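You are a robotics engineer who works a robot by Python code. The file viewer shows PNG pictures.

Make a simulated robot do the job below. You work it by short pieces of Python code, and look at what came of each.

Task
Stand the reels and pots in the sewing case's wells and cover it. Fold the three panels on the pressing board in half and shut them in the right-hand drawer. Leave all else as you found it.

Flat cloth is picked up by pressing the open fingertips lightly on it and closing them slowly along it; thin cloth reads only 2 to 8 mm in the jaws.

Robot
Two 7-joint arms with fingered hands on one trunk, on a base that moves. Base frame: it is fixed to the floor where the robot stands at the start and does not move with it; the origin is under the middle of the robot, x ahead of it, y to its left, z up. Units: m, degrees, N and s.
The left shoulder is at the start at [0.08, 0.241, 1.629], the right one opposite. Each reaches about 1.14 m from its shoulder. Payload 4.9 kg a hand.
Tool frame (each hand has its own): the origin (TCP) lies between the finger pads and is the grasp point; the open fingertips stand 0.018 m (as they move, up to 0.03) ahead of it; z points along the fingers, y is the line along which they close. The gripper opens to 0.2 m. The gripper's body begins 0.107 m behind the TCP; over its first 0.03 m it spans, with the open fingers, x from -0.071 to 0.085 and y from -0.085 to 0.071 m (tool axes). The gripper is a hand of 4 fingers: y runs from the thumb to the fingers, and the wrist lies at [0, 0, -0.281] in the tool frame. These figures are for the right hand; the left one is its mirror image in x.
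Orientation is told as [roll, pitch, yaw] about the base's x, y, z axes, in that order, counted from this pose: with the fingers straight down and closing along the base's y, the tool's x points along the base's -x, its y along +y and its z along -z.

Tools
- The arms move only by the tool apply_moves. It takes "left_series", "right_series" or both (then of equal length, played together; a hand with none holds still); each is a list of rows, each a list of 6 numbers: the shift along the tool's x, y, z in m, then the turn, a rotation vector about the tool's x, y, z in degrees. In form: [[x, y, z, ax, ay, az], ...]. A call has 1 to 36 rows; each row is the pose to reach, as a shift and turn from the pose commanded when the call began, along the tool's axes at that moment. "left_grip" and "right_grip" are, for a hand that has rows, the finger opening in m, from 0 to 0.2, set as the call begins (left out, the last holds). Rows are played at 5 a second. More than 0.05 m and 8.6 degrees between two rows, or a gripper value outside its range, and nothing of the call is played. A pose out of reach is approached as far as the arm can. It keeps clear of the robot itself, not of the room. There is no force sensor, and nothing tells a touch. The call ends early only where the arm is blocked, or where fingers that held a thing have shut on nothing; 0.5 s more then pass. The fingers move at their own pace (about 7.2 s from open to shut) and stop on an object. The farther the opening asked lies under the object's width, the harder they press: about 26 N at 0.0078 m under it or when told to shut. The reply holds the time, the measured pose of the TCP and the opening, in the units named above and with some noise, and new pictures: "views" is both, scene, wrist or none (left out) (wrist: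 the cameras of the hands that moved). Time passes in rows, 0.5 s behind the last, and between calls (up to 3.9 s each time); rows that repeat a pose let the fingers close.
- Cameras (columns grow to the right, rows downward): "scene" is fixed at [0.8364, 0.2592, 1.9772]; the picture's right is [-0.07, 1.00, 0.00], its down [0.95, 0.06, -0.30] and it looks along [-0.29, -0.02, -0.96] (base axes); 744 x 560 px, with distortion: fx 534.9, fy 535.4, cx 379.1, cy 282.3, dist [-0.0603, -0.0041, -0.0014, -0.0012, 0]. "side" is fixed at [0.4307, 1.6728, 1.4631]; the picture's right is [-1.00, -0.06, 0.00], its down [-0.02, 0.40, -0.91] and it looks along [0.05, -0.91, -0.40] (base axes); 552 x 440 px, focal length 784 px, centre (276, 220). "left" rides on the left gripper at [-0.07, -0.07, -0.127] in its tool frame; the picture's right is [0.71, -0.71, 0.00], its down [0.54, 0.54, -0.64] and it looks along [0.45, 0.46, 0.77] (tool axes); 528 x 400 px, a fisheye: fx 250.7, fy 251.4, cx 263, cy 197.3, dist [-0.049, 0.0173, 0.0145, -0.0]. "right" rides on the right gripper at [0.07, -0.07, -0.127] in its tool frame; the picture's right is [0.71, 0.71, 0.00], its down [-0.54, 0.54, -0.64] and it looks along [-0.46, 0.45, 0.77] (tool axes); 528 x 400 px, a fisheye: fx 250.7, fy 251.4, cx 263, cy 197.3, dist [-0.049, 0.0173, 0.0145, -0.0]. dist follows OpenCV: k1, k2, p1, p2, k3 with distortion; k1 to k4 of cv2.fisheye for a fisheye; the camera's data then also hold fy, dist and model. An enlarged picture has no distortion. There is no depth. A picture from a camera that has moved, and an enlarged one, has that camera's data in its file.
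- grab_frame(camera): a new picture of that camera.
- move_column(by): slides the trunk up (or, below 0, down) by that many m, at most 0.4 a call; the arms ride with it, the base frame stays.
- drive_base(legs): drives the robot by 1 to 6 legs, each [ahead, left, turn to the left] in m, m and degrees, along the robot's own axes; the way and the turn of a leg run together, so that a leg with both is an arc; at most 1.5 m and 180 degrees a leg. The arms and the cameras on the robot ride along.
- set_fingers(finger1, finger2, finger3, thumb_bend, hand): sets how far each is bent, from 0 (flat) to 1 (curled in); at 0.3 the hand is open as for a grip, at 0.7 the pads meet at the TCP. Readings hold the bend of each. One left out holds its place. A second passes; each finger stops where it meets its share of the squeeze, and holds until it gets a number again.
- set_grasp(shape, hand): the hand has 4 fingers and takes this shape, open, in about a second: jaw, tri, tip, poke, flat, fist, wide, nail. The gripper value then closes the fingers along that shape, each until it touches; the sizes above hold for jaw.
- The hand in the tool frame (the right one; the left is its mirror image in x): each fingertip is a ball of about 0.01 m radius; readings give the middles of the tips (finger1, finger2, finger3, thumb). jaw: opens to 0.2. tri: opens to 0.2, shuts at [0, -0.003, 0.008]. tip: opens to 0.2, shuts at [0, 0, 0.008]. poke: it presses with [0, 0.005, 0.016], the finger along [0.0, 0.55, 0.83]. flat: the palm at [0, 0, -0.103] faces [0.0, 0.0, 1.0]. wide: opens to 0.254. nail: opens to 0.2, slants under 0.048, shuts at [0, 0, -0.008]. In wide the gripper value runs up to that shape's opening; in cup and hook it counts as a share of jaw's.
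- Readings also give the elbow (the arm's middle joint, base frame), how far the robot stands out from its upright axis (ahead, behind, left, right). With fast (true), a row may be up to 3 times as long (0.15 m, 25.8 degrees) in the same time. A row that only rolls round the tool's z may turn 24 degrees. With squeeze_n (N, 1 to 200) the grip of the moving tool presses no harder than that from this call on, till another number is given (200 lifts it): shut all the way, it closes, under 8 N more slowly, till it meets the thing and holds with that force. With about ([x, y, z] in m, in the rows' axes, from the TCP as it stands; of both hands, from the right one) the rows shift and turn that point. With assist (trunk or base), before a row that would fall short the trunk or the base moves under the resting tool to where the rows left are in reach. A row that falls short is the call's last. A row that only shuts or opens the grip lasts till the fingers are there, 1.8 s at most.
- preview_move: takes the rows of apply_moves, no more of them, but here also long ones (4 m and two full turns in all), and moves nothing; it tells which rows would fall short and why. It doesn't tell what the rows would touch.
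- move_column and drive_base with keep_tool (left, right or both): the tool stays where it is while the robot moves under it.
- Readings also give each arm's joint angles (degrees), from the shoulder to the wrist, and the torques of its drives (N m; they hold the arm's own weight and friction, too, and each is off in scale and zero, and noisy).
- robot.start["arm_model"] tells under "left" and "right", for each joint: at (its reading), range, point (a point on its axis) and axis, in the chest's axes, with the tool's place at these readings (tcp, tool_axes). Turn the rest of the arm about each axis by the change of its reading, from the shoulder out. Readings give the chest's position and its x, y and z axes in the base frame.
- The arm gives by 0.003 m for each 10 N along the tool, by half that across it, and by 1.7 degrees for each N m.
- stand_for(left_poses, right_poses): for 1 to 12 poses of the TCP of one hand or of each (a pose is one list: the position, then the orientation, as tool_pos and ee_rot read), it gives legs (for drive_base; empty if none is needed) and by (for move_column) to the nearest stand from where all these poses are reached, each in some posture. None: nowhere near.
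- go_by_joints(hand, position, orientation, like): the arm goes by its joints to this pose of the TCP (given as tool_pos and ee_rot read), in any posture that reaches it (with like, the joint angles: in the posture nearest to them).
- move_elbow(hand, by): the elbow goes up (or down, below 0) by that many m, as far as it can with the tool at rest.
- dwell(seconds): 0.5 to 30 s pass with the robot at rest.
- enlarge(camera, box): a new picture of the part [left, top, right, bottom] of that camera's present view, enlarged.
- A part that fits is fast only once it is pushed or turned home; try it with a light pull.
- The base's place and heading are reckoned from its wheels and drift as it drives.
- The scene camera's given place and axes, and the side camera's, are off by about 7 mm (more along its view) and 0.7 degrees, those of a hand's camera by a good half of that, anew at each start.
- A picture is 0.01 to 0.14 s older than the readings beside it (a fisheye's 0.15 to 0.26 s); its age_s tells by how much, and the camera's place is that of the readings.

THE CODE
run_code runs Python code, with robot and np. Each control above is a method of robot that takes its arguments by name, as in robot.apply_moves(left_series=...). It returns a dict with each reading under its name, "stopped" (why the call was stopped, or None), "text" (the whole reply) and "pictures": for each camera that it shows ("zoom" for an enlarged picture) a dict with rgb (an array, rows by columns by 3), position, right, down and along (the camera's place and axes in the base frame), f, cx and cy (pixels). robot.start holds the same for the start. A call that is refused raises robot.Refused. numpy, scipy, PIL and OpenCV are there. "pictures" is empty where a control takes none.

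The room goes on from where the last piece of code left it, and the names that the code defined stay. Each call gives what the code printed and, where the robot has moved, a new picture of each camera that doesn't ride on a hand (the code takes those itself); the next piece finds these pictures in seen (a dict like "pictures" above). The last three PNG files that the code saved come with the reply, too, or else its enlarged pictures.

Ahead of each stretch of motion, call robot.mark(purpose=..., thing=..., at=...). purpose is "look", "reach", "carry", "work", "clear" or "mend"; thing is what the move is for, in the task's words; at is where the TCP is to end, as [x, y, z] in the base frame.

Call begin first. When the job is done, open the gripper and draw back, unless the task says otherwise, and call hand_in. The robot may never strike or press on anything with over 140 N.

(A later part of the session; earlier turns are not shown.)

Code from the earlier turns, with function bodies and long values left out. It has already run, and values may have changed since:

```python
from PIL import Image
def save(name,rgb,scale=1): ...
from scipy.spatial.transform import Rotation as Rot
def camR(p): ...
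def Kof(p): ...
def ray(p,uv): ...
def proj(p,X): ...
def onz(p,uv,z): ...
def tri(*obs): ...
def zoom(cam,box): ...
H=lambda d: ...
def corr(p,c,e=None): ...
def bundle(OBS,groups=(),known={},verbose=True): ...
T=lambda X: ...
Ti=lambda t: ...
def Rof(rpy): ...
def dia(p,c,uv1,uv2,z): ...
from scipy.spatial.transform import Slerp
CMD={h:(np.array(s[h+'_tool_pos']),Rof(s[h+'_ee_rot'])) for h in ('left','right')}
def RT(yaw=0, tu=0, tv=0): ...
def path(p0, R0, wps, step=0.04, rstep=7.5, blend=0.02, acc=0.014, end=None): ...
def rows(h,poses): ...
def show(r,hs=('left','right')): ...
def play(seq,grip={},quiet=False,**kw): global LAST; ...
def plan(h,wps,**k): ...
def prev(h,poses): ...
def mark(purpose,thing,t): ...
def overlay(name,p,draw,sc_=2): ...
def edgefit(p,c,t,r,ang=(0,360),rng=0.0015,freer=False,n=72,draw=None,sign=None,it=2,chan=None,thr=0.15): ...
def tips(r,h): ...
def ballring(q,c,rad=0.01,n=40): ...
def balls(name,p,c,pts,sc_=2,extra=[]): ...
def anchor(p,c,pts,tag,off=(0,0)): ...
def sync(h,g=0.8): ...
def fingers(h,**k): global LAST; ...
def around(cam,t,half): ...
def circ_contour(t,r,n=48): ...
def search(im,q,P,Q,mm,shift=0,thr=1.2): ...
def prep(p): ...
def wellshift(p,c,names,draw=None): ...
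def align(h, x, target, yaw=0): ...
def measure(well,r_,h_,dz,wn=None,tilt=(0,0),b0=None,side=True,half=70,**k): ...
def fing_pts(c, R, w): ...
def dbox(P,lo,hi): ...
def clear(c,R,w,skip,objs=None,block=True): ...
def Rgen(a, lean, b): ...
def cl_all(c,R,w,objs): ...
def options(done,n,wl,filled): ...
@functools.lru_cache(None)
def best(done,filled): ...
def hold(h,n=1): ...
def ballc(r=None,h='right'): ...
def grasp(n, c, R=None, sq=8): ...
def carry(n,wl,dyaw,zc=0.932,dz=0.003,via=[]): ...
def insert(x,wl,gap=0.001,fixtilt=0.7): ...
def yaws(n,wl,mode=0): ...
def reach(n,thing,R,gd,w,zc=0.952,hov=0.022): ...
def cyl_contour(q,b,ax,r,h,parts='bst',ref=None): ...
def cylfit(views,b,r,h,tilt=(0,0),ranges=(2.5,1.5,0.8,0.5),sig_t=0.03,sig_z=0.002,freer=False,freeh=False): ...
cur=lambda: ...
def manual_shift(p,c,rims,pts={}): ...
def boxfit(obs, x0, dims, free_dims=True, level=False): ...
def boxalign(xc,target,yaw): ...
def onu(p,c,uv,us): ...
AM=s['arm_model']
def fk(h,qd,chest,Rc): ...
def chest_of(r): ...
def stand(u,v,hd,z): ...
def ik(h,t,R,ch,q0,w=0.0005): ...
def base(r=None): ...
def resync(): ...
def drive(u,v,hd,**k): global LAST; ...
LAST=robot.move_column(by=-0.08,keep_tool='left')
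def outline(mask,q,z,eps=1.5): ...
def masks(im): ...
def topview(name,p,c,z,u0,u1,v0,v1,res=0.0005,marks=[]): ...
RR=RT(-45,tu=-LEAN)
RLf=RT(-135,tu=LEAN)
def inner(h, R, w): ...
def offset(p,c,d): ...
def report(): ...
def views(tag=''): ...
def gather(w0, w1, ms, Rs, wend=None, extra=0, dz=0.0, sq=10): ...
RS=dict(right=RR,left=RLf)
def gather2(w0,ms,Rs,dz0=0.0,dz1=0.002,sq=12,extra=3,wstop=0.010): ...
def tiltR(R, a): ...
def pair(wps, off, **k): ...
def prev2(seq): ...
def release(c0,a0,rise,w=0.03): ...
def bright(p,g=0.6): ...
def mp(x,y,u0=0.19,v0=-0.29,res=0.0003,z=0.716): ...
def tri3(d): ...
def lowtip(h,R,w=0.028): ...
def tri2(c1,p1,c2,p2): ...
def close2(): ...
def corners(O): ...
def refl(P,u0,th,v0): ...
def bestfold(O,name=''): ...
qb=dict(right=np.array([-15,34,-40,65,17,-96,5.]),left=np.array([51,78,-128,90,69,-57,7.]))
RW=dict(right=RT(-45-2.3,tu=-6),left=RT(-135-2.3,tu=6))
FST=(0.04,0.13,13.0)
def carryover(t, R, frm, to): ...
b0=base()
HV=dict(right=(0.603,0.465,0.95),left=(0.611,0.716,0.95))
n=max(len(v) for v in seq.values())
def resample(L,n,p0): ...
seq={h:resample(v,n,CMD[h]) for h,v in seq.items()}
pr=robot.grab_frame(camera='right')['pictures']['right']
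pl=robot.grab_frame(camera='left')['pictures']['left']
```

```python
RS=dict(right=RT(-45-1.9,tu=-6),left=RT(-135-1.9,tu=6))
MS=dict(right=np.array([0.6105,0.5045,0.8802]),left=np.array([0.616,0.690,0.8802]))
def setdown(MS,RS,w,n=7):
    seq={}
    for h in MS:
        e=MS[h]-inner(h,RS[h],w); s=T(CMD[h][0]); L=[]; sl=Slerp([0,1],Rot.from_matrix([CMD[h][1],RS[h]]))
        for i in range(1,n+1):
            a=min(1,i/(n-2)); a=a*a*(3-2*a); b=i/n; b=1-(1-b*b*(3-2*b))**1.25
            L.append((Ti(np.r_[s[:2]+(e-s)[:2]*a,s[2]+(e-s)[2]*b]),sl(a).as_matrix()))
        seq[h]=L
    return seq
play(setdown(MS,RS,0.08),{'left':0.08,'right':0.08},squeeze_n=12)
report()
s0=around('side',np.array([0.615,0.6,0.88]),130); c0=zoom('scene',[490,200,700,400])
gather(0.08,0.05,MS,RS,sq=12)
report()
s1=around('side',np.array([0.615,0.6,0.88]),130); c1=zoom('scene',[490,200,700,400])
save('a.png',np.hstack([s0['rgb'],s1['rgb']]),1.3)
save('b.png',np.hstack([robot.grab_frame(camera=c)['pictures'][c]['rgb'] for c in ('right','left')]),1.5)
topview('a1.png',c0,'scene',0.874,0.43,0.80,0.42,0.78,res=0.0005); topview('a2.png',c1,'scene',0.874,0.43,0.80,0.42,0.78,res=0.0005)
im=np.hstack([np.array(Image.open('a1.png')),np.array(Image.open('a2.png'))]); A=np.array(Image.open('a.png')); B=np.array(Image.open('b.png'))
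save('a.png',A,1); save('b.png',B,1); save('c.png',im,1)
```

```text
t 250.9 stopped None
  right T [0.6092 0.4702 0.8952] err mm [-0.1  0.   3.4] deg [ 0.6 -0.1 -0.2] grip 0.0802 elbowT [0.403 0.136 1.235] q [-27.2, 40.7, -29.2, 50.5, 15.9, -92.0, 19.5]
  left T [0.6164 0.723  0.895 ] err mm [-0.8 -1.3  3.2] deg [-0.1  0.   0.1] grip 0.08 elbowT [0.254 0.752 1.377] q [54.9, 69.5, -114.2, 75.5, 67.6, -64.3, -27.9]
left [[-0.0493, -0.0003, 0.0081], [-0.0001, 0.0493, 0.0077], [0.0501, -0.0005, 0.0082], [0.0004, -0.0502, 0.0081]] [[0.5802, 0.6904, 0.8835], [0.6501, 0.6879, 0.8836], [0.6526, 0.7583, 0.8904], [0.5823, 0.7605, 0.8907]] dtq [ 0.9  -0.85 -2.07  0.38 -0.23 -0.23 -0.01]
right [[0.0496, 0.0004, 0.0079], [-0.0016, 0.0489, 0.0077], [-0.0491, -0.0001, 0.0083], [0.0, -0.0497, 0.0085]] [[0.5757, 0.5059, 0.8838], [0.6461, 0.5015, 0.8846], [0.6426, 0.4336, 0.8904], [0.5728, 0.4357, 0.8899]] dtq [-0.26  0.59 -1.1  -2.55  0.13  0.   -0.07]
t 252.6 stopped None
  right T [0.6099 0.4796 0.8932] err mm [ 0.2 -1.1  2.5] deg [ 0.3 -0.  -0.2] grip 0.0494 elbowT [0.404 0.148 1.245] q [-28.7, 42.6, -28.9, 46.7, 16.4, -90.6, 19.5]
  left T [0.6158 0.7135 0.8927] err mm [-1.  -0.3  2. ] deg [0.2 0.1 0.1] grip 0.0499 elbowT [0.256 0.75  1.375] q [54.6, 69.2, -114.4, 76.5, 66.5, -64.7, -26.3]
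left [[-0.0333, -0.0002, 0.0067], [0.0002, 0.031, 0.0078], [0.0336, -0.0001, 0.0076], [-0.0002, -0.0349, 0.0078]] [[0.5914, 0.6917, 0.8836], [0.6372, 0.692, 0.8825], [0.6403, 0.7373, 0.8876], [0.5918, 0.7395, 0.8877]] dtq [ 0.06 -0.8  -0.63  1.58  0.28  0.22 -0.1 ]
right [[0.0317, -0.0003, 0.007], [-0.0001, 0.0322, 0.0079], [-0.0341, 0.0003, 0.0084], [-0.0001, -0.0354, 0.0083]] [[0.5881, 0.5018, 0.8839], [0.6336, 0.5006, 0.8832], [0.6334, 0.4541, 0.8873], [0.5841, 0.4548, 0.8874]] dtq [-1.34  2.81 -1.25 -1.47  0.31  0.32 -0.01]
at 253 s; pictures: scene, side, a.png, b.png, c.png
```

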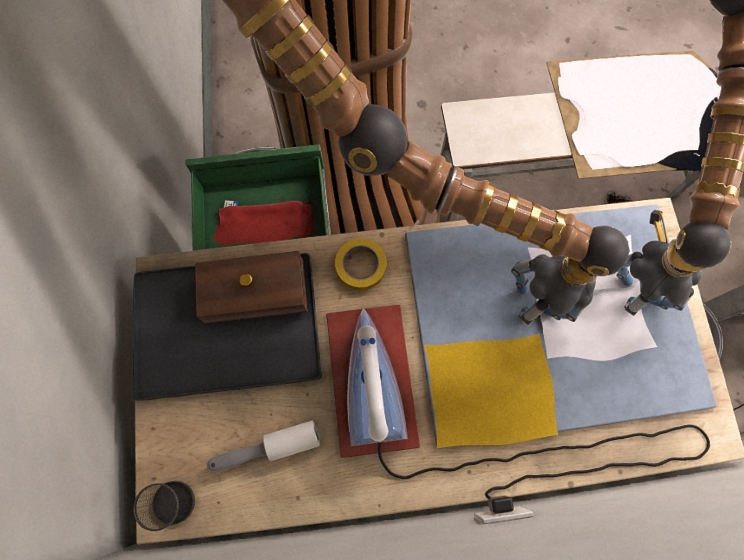

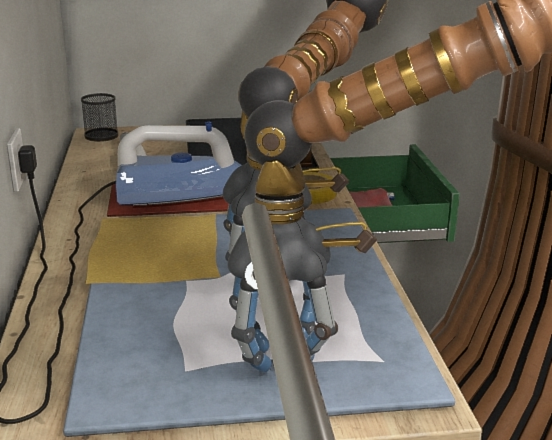

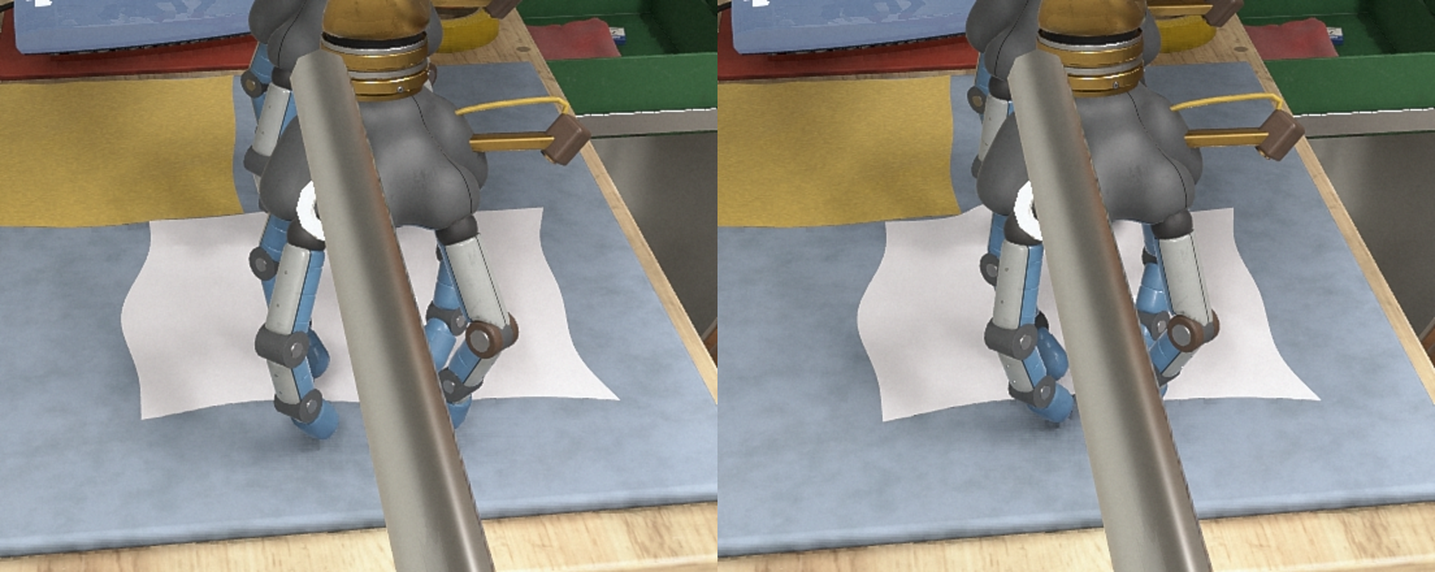

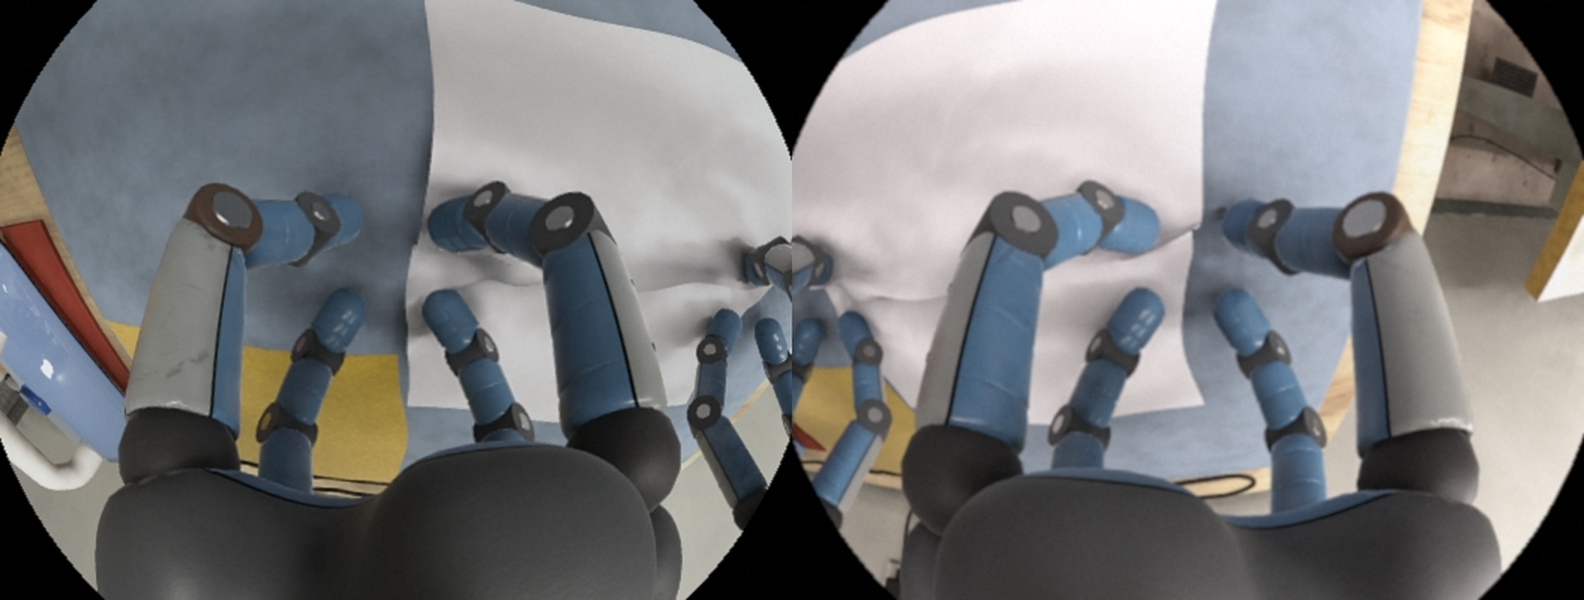

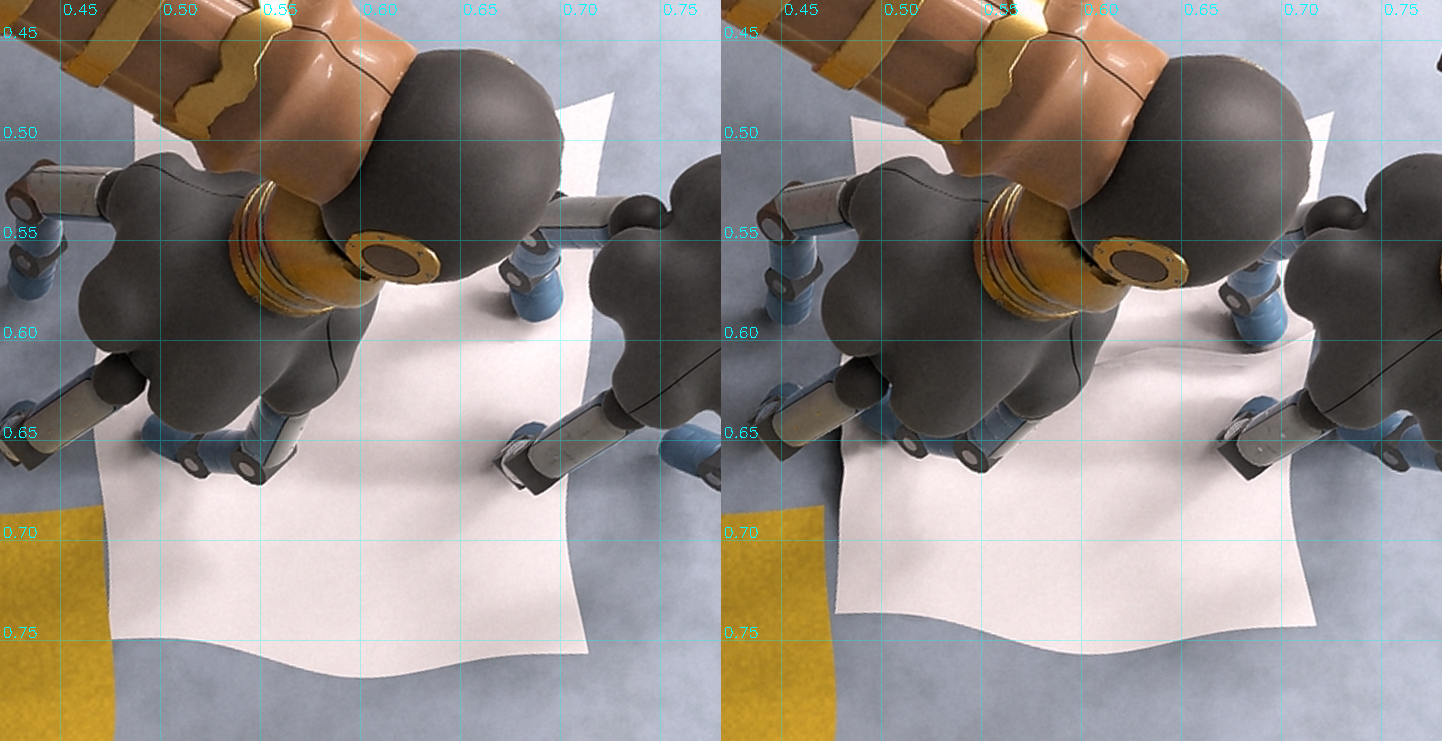

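```python
gather2(0.05,MS,RS,dz0=0.0002,dz1=0.0018,sq=14)
report()
z1=zoom('right',[180,100,400,320]); z2=zoom('left',[130,100,350,320])
save('a.png',np.hstack([z1['rgb'],z2['rgb']]),1)
pR=T(CMD['right'][0]); pL=T(CMD['left'][0]); print(pR,pL)
mark('work','white panel',pR+[0,0,0.13])
dzs=[0.005,0.012,0.022,0.035,0.05,0.062]
seq={'right':[(Ti(pR+[0,0,dz]),RS['right']) for i,dz in enumerate(dzs)],
     'left':[(Ti(pL+[0,0,dz]),RS['left']) for i,dz in enumerate(dzs)]}
play(seq)
report()
save('b.png',np.hstack([robot.grab_frame(camera=c)['pictures'][c]['rgb'] for c in ('right','left')]),1.5)
z3=around('side',np.array([0.615,0.6,0.91]),110); save('c.png',z3['rgb'],1)
```

```text
t 255.3 stopped None
  right T [0.6087 0.4948 0.8957] err mm [-1.5  0.   4.6] deg [0.3 0.1 0. ] grip 0.0 elbowT [0.406 0.166 1.261] q [-30.9, 45.4, -28.4, 41.6, 17.3, -88.7, 19.5]
  left T [0.6173 0.6974 0.8958] err mm [ 1.  -2.3  4.7] deg [ 0.  -0.1  0.1] grip 0.0 elbowT [0.257 0.749 1.374] q [54.3, 69.1, -114.1, 77.9, 65.9, -65.3, -24.6]
left [[-0.0095, -0.0001, 0.0098], [-0.0003, 0.0092, 0.0121], [0.0074, -0.0011, 0.0119], [0.0004, -0.0116, 0.0107]] [[0.6103, 0.692, 0.8854], [0.6234, 0.6918, 0.8831], [0.622, 0.7044, 0.8846], [0.6097, 0.7072, 0.8861]] dtq [ 2.38 -2.08 -4.29  0.43 -0.11 -0.87  0.01]
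right [[0.0115, 0.0001, 0.0106], [0.0, 0.0079, 0.0068], [-0.0098, 0.0008, 0.012], [-0.0001, -0.0071, 0.0121]] [[0.6009, 0.5022, 0.8843], [0.6144, 0.4995, 0.8884], [0.6159, 0.487, 0.8844], [0.6035, 0.4887, 0.8842]] dtq [ 0.3   1.35 -1.84 -3.75 -0.59  0.91  0.12]
[0.6101 0.4948 0.8911] [0.6164 0.6997 0.8911]
t 257.2 stopped None
  right T [0.6098 0.494  0.9541] err mm [-0.4 -0.8  1. ] deg [ 0.2 -0.1 -0.1] grip 0.0 elbowT [0.411 0.151 1.251] q [-28.5, 43.9, -28.3, 53.4, 16.5, -98.3, 20.7]
  left T [0.6154 0.6996 0.954 ] err mm [-1.  -0.2  0.9] deg [0.2 0.1 0.1] grip 0.0 elbowT [0.248 0.769 1.409] q [56.6, 73.8, -112.5, 85.2, 68.0, -69.4, -22.4]
left [[-0.0098, 0.0002, 0.0093], [-0.0006, 0.0119, 0.0109], [0.0104, 0.0001, 0.01], [-0.0004, -0.0116, 0.0093]] [[0.6084, 0.6937, 0.944], [0.6231, 0.6917, 0.9422], [0.623, 0.7076, 0.9448], [0.6071, 0.7087, 0.9457]] dtq [-0.23  0.18  1.66  1.37  0.02 -0.06 -0.06]
right [[0.0125, 0.0002, 0.0106], [0.0014, 0.0106, 0.0082], [-0.0128, 0.0004, 0.0111], [0.0005, -0.0096, 0.0099]] [[0.6014, 0.5022, 0.9426], [0.6166, 0.5014, 0.9451], [0.6188, 0.4838, 0.944], [0.6024, 0.4869, 0.9449]] dtq [-1.17  5.37 -0.66 -0.11  0.15  0.02 -0.03]
at 257 s; pictures: scene, side, a.png, b.png, c.png
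```

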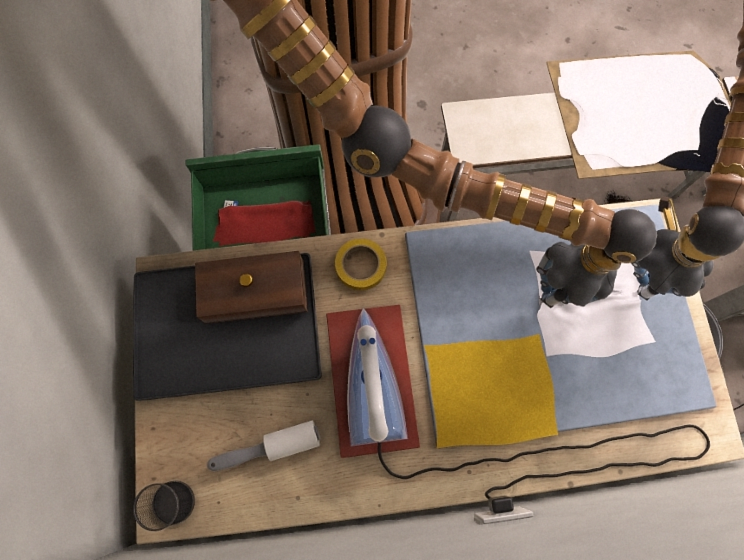

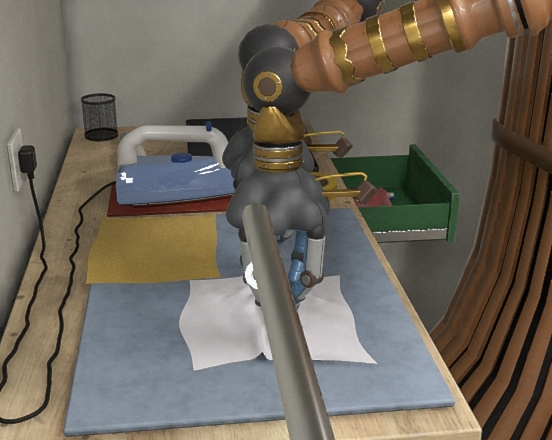

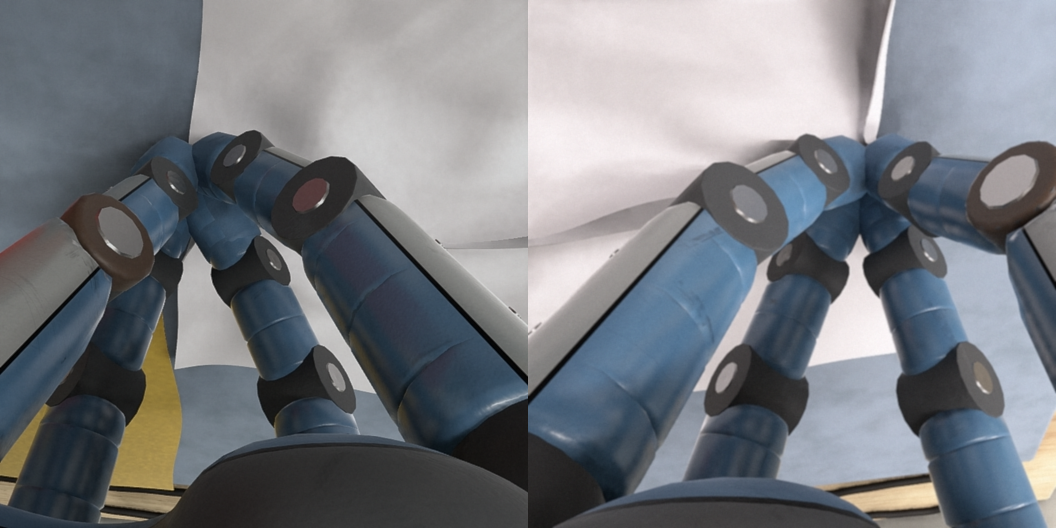

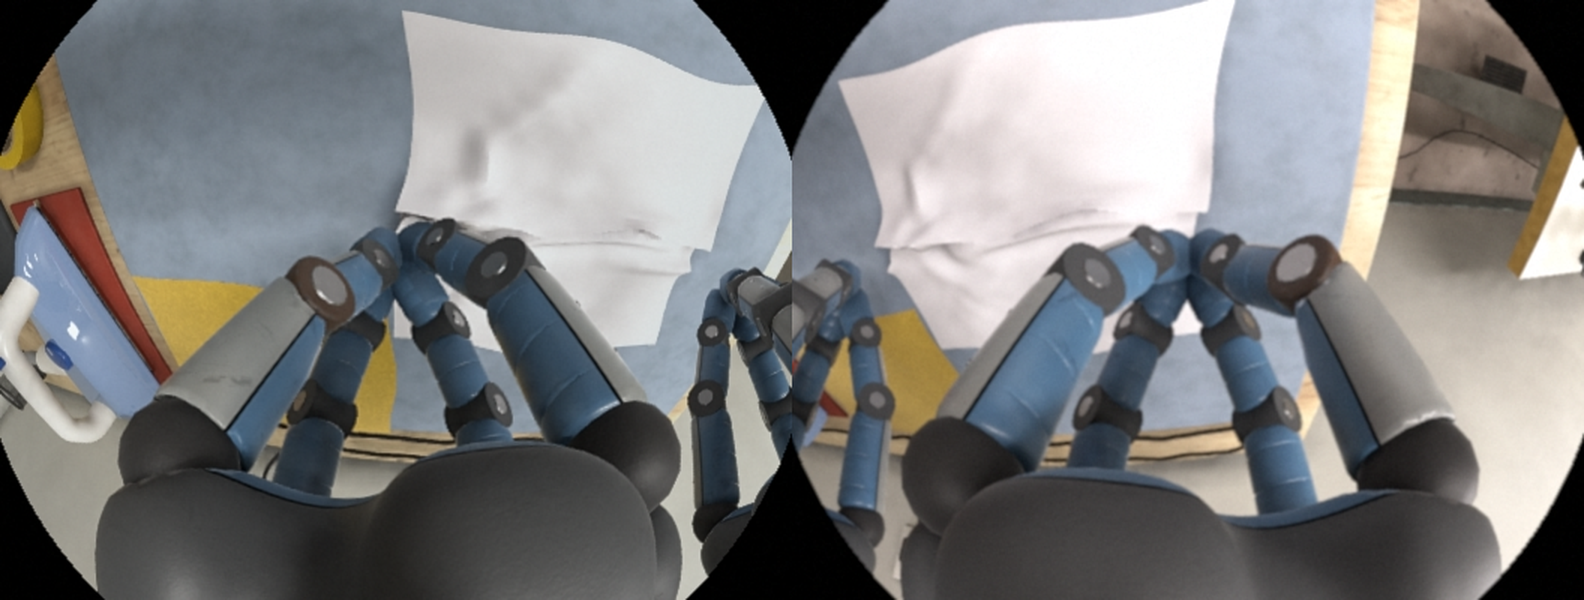

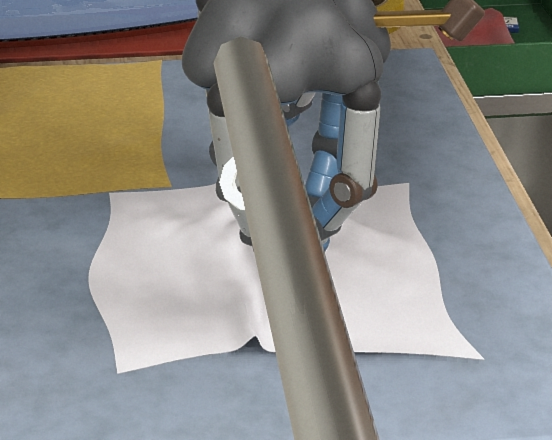

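```python
z1=zoom('right',[240,60,520,240]); z2=zoom('left',[10,60,290,240])
def contrast(im):
    a=im.astype(float); return np.clip((a-110)*1.9,0,255).astype(np.uint8)
save('a.png',np.vstack([contrast(z1['rgb']),contrast(z2['rgb'])]),1.6)
z3=around('side',np.array([0.615,0.70,0.885]),45); save('c.png',z3['rgb'],1)
c1=zoom('scene',[490,200,700,400]); c2=dict(c1); c2['rgb']=contrast(c1['rgb']); topview('b.png',c2,'scene',0.874,0.43,0.80,0.42,0.78,res=0.0004)
```

```text
at 257 s; pictures: a.png, c.png, b.png
```

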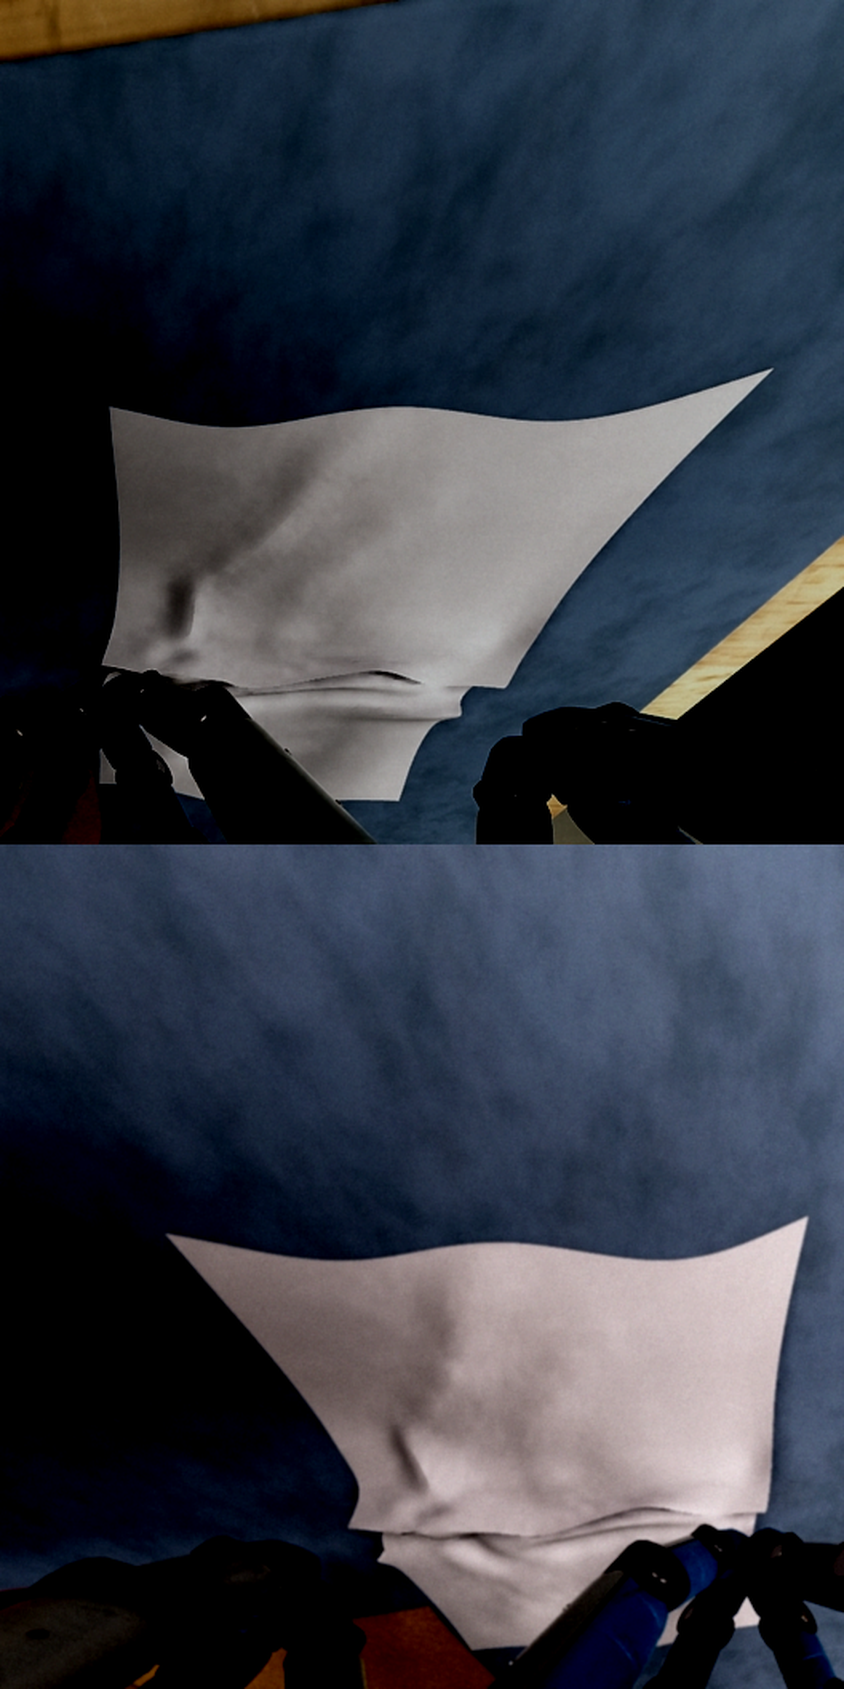

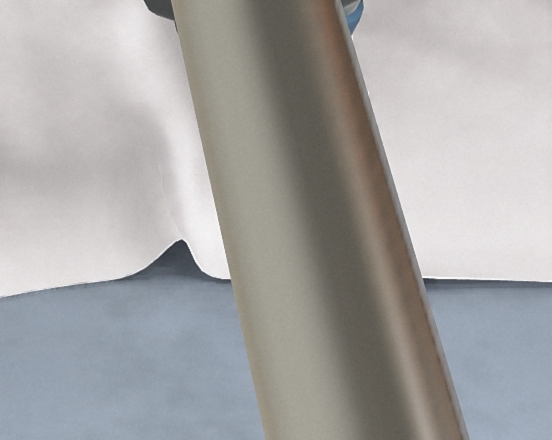

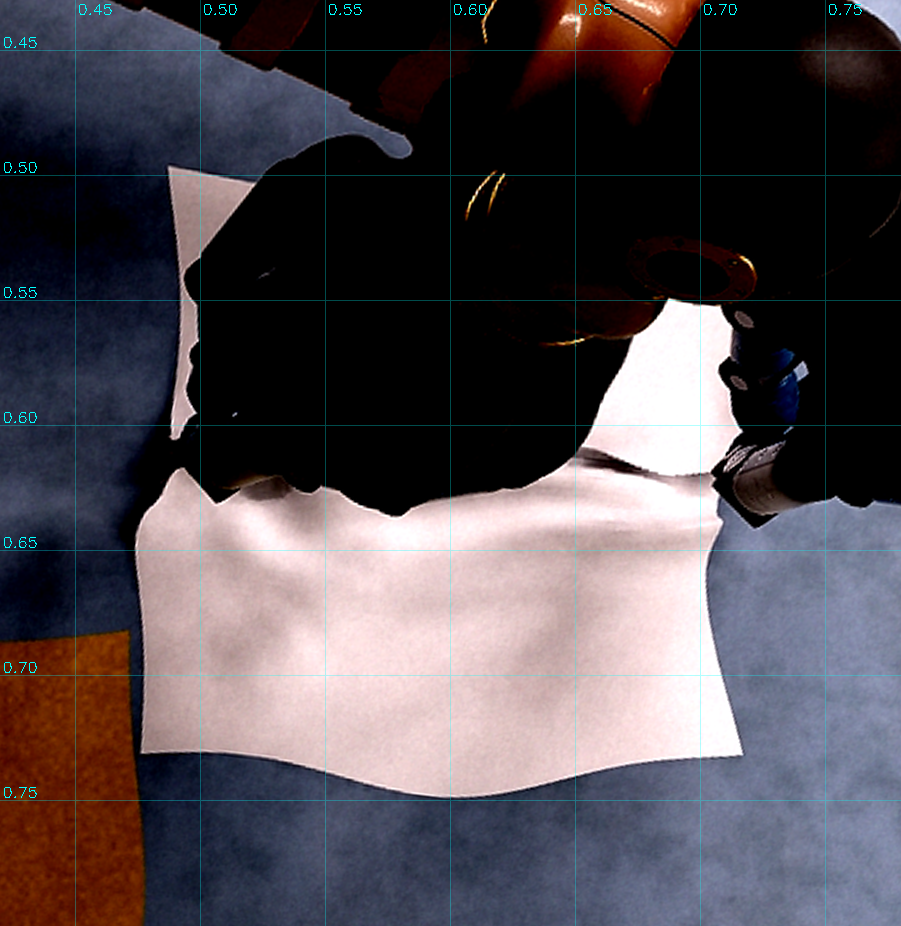

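```python
pr=robot.grab_frame(camera='right')['pictures']['right']; pl=robot.grab_frame(camera='left')['pictures']['left']
topview('a.png',pr,'right',0.874,0.45,0.78,0.42,0.78,res=0.0004)
topview('b.png',pl,'left',0.874,0.45,0.78,0.42,0.78,res=0.0004)
s1=around('side',np.array([0.615,0.6,0.88]),130); qs=corr(s1,'side')
topview('c.png',s1,'side',0.874,0.45,0.78,0.42,0.78,res=0.0004)
```

```text
at 257 s; pictures: a.png, b.png, c.png
```

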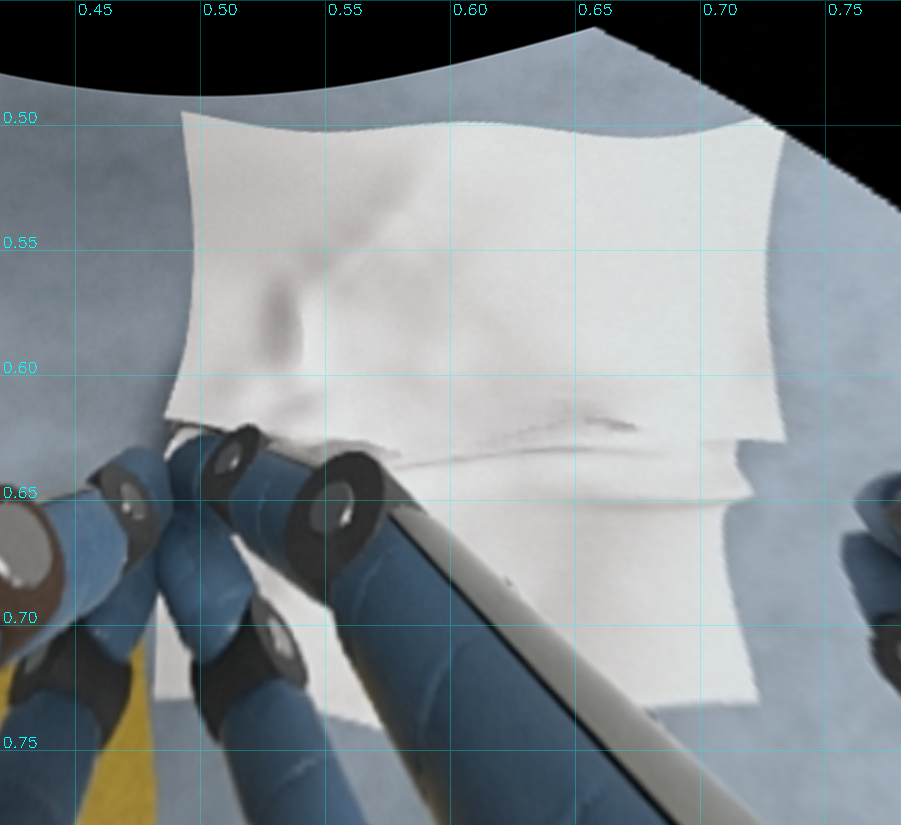

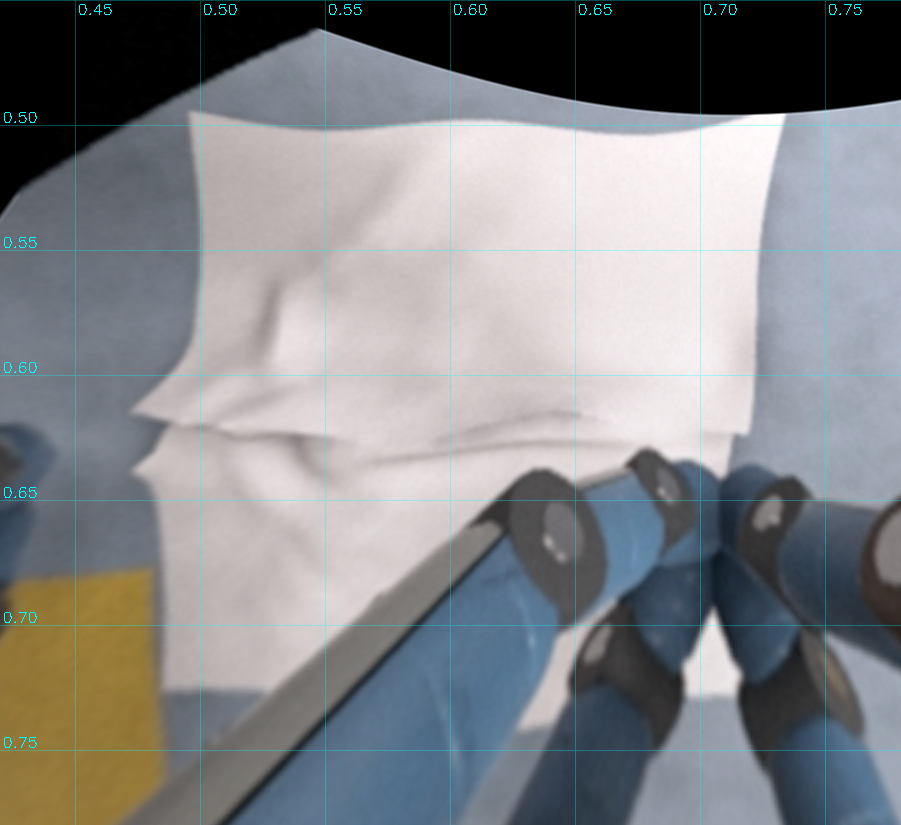

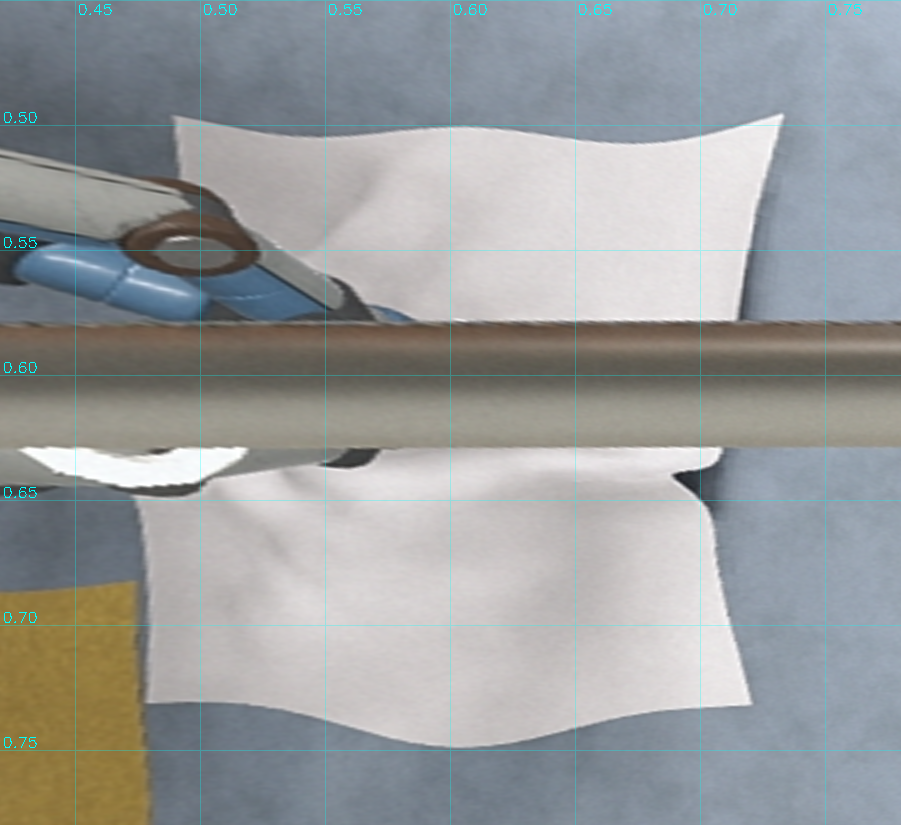

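```python
def Rz(a): return Rot.from_rotvec([0,0,np.radians(a)]).as_matrix()
RS=dict(right=Rz(-8)@RR,left=Rz(-8)@RLf)
MS=dict(right=np.array([0.6135,0.514,0.8802]),left=np.array([0.613,0.688,0.8802]))
def reopen(MS,RS,w,n=15):
    seq={}
    for h in MS:
        e=MS[h]-inner(h,RS[h],w); s=T(CMD[h][0]); L=[]; sl=Slerp([0,1],Rot.from_matrix([CMD[h][1],RS[h]]))
        for i in range(1,n+1):
            a=min(1,i/(n-4)); a=a*a*(3-2*a); b=np.clip((i-2)/(n-2),0,1); b=b*b*(3-2*b)
            L.append((Ti(np.r_[s[:2]+(e-s)[:2]*a,s[2]+(e-s)[2]*b]),sl(a).as_matrix()))
        seq[h]=L
    return seq
mark('mend','white panel',MS['right']-inner('right',RS['right'],0.08))
play(reopen(MS,RS,0.08),{'left':0.08,'right':0.08},squeeze_n=12)
report()
gather(0.08,0.026,MS,RS,sq=12)
report()
z1=zoom('right',[190,90,410,310]); z2=zoom('left',[120,90,340,310])
save('a.png',np.hstack([z1['rgb'],z2['rgb']]),1.4)
s1=around('side',np.array([0.615,0.6,0.88]),130); save('c.png',s1['rgb'],1.2)
```

```text
t 260.8 stopped None
  right T [0.6085 0.4807 0.8955] err mm [-0.2  0.7  3.6] deg [ 0.4 -0.3  0.1] grip 0.0792 elbowT [0.402 0.15  1.244] q [-29.4, 42.5, -26.9, 46.9, 15.6, -91.3, 24.7]
  left T [0.6172 0.7214 0.8946] err mm [-0.6 -0.6  2.7] deg [-0.3  0.1  0.1] grip 0.0802 elbowT [0.252 0.754 1.378] q [55.2, 69.9, -114.7, 76.3, 67.6, -63.4, -33.4]
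left [[-0.0488, 0.0002, 0.0074], [0.0008, 0.0488, 0.0078], [0.0501, 0.0002, 0.0075], [0.0003, -0.0491, 0.0081]] [[0.5785, 0.6927, 0.8838], [0.6474, 0.6839, 0.8834], [0.6574, 0.752, 0.8906], [0.5879, 0.7614, 0.8901]] dtq [ 0.4  -1.09 -1.33  0.68 -0.16 -0.12 -0.11]
right [[0.049, -0.0007, 0.0087], [-0.0005, 0.0491, 0.0082], [-0.0503, -0.0003, 0.0079], [0.0006, -0.0499, 0.0086]] [[0.5783, 0.5184, 0.8834], [0.6479, 0.509, 0.8841], [0.6386, 0.4398, 0.8913], [0.5683, 0.4504, 0.8902]] dtq [-0.16  1.08 -1.77 -2.73 -0.01 -0.05  0.01]
t 263.3 stopped None
  right T [0.6117 0.4985 0.8928] err mm [ 0.4 -0.3  2.9] deg [-0.1 -0.4  0.1] grip 0.0264 elbowT [0.405 0.175 1.267] q [-32.2, 46.4, -26.4, 39.0, 16.4, -87.9, 24.6]
  left T [0.6143 0.7023 0.8914] err mm [-0.9 -0.9  1.5] deg [0.  0.1 0. ] grip 0.0224 elbowT [0.253 0.752 1.375] q [55.0, 69.4, -115.1, 78.6, 65.7, -64.0, -30.4]
left [[-0.0188, 0.0003, 0.007], [0.0006, 0.0184, 0.0064], [0.0179, -0.0002, 0.0069], [-0.0001, -0.0188, 0.0078]] [[0.5995, 0.6915, 0.883], [0.6259, 0.6887, 0.8837], [0.6285, 0.7139, 0.8859], [0.603, 0.718, 0.885]] dtq [-0.4  -0.7   0.05  1.74  0.23  0.05 -0.06]
right [[0.0208, 0.0011, 0.0068], [0.0001, 0.0204, 0.0065], [-0.0227, -0.0004, 0.0077], [0.0006, -0.0224, 0.0078]] [[0.6, 0.515, 0.8843], [0.6279, 0.5102, 0.8849], [0.625, 0.4795, 0.887], [0.5934, 0.4848, 0.8866]] dtq [-0.82  3.22 -1.69 -1.42  0.38  0.52  0.06]
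at 263 s; pictures: scene, side, a.png, c.png
```

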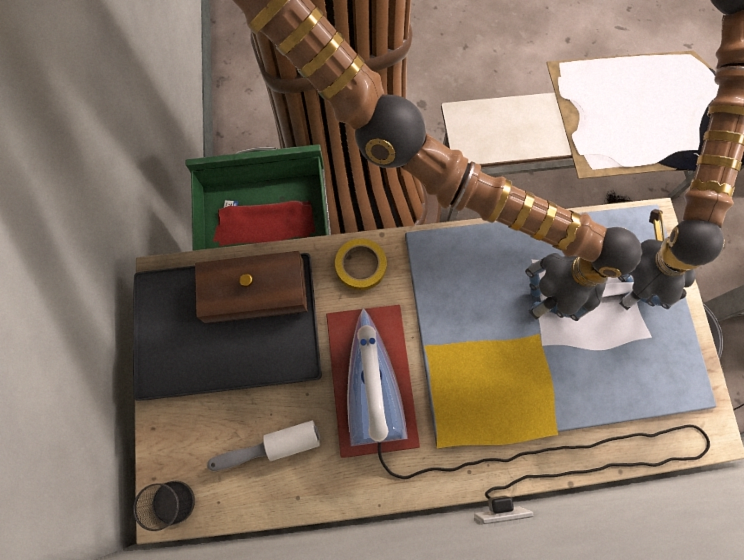

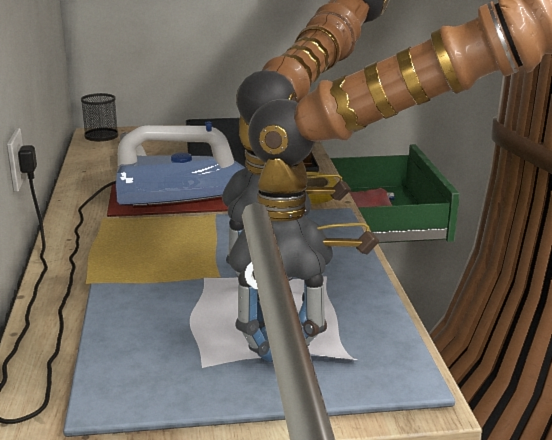

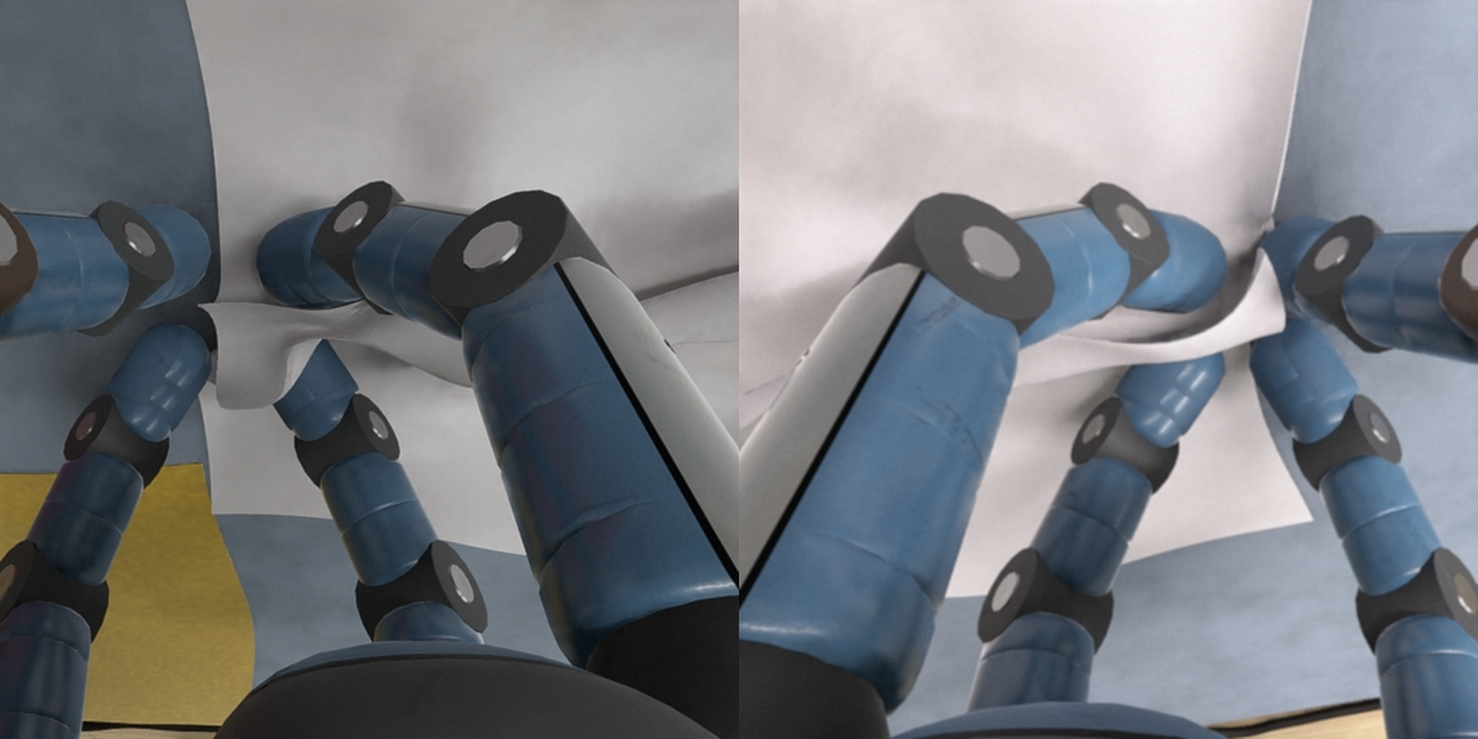

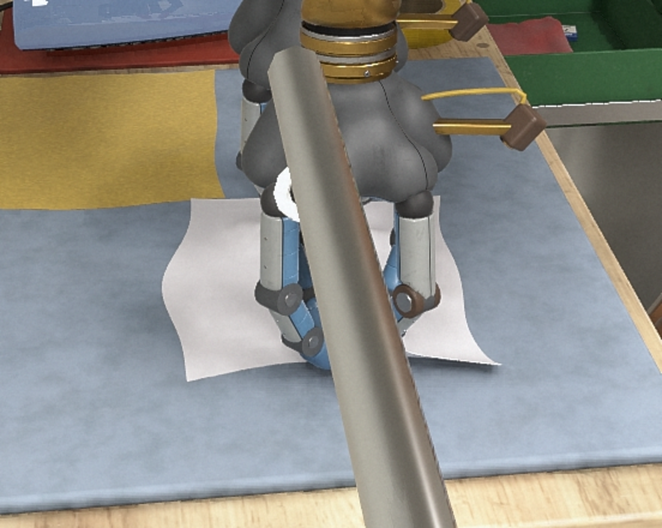

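```python
gather2(0.026,MS,RS,dz0=0.0,dz1=0.0018,sq=14)
report()
pR=T(CMD['right'][0]); pL=T(CMD['left'][0]); print(pR,pL)
mark('work','white panel',pR+[0,0,0.13])
dzs=[0.005,0.012,0.022,0.035,0.05,0.062]
seq={'right':[(Ti(pR+[0,0,dz]),Rz(8*dz/0.062*0.6)@RS['right']) for i,dz in enumerate(dzs)],
     'left':[(Ti(pL+[0,0,dz]),Rz(8*dz/0.062*0.6)@RS['left']) for i,dz in enumerate(dzs)]}
play(seq)
report()
save('b.png',np.hstack([robot.grab_frame(camera=c)['pictures'][c]['rgb'] for c in ('right','left')]),1.5)
z3=around('side',np.array([0.615,0.6,0.91]),110); save('c.png',z3['rgb'],1)
```

```text
t 265.2 stopped None
  right T [0.6123 0.5062 0.8947] err mm [0.2 1.9 3.6] deg [ 0.2 -0.3  0.1] grip 0.0 elbowT [0.406 0.183 1.275] q [-33.0, 47.7, -26.1, 36.8, 16.8, -86.9, 24.5]
  left T [0.6137 0.6972 0.892 ] err mm [-0.6 -0.4  0.9] deg [0.  0.1 0. ] grip 0.0211 elbowT [0.253 0.751 1.375] q [55.0, 69.4, -115.1, 79.3, 65.4, -64.3, -29.7]
left [[-0.0133, -0.0011, 0.0029], [0.0024, 0.0137, 0.0048], [0.0092, 0.0006, 0.0024], [0.0004, -0.0129, 0.0031]] [[0.6025, 0.6904, 0.8882], [0.624, 0.6883, 0.8864], [0.6215, 0.7025, 0.8902], [0.6063, 0.708, 0.8899]] dtq [ 0.79  0.71  0.35  1.91 -0.15  0.03  0.06]
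right [[0.0105, -0.0025, 0.0103], [-0.0017, 0.0129, 0.0089], [-0.0137, 0.0004, 0.0102], [-0.0003, -0.0115, 0.0103]] [[0.6039, 0.512, 0.8838], [0.6236, 0.5117, 0.8851], [0.6208, 0.4946, 0.8856], [0.6033, 0.4981, 0.8853]] dtq [-0.01  2.36 -2.05 -4.5  -0.15 -0.22 -0.03]
[0.6121 0.5044 0.8911] [0.6144 0.6976 0.8911]
t 266.9 stopped None
  right T [0.6116 0.5035 0.9538] err mm [-0.5 -0.9  0.7] deg [ 0.3 -0.1  0.1] grip 0.0 elbowT [0.411 0.163 1.261] q [-30.0, 45.4, -27.0, 50.1, 16.5, -97.0, 21.3]
  left T [0.6133 0.6967 0.9536] err mm [-1.  -0.9  0.5] deg [-0.1 -0.1 -0.3] grip 0.0211 elbowT [0.244 0.77  1.408] q [57.1, 73.8, -112.7, 86.0, 67.7, -69.0, -23.6]
left [[-0.0133, -0.0011, 0.0029], [0.0024, 0.0137, 0.0048], [0.0092, -0.0003, 0.0027], [0.0004, -0.0129, 0.0031]] [[0.6027, 0.689, 0.9498], [0.6242, 0.6885, 0.948], [0.62, 0.7032, 0.9516], [0.6051, 0.7069, 0.9515]] dtq [ 0.82  0.32  1.35  1.45 -0.07  0.   -0.01]
right [[0.0105, -0.0025, 0.0103], [-0.0017, 0.0129, 0.0089], [-0.0137, 0.0004, 0.0102], [-0.0003, -0.0115, 0.0103]] [[0.6027, 0.5086, 0.943], [0.6223, 0.51, 0.9442], [0.621, 0.4926, 0.9446], [0.6032, 0.4946, 0.9444]] dtq [-0.98  6.17 -0.49 -0.23  0.17 -0.15  0.07]
at 268 s; pictures: scene, side, b.png, c.png
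```

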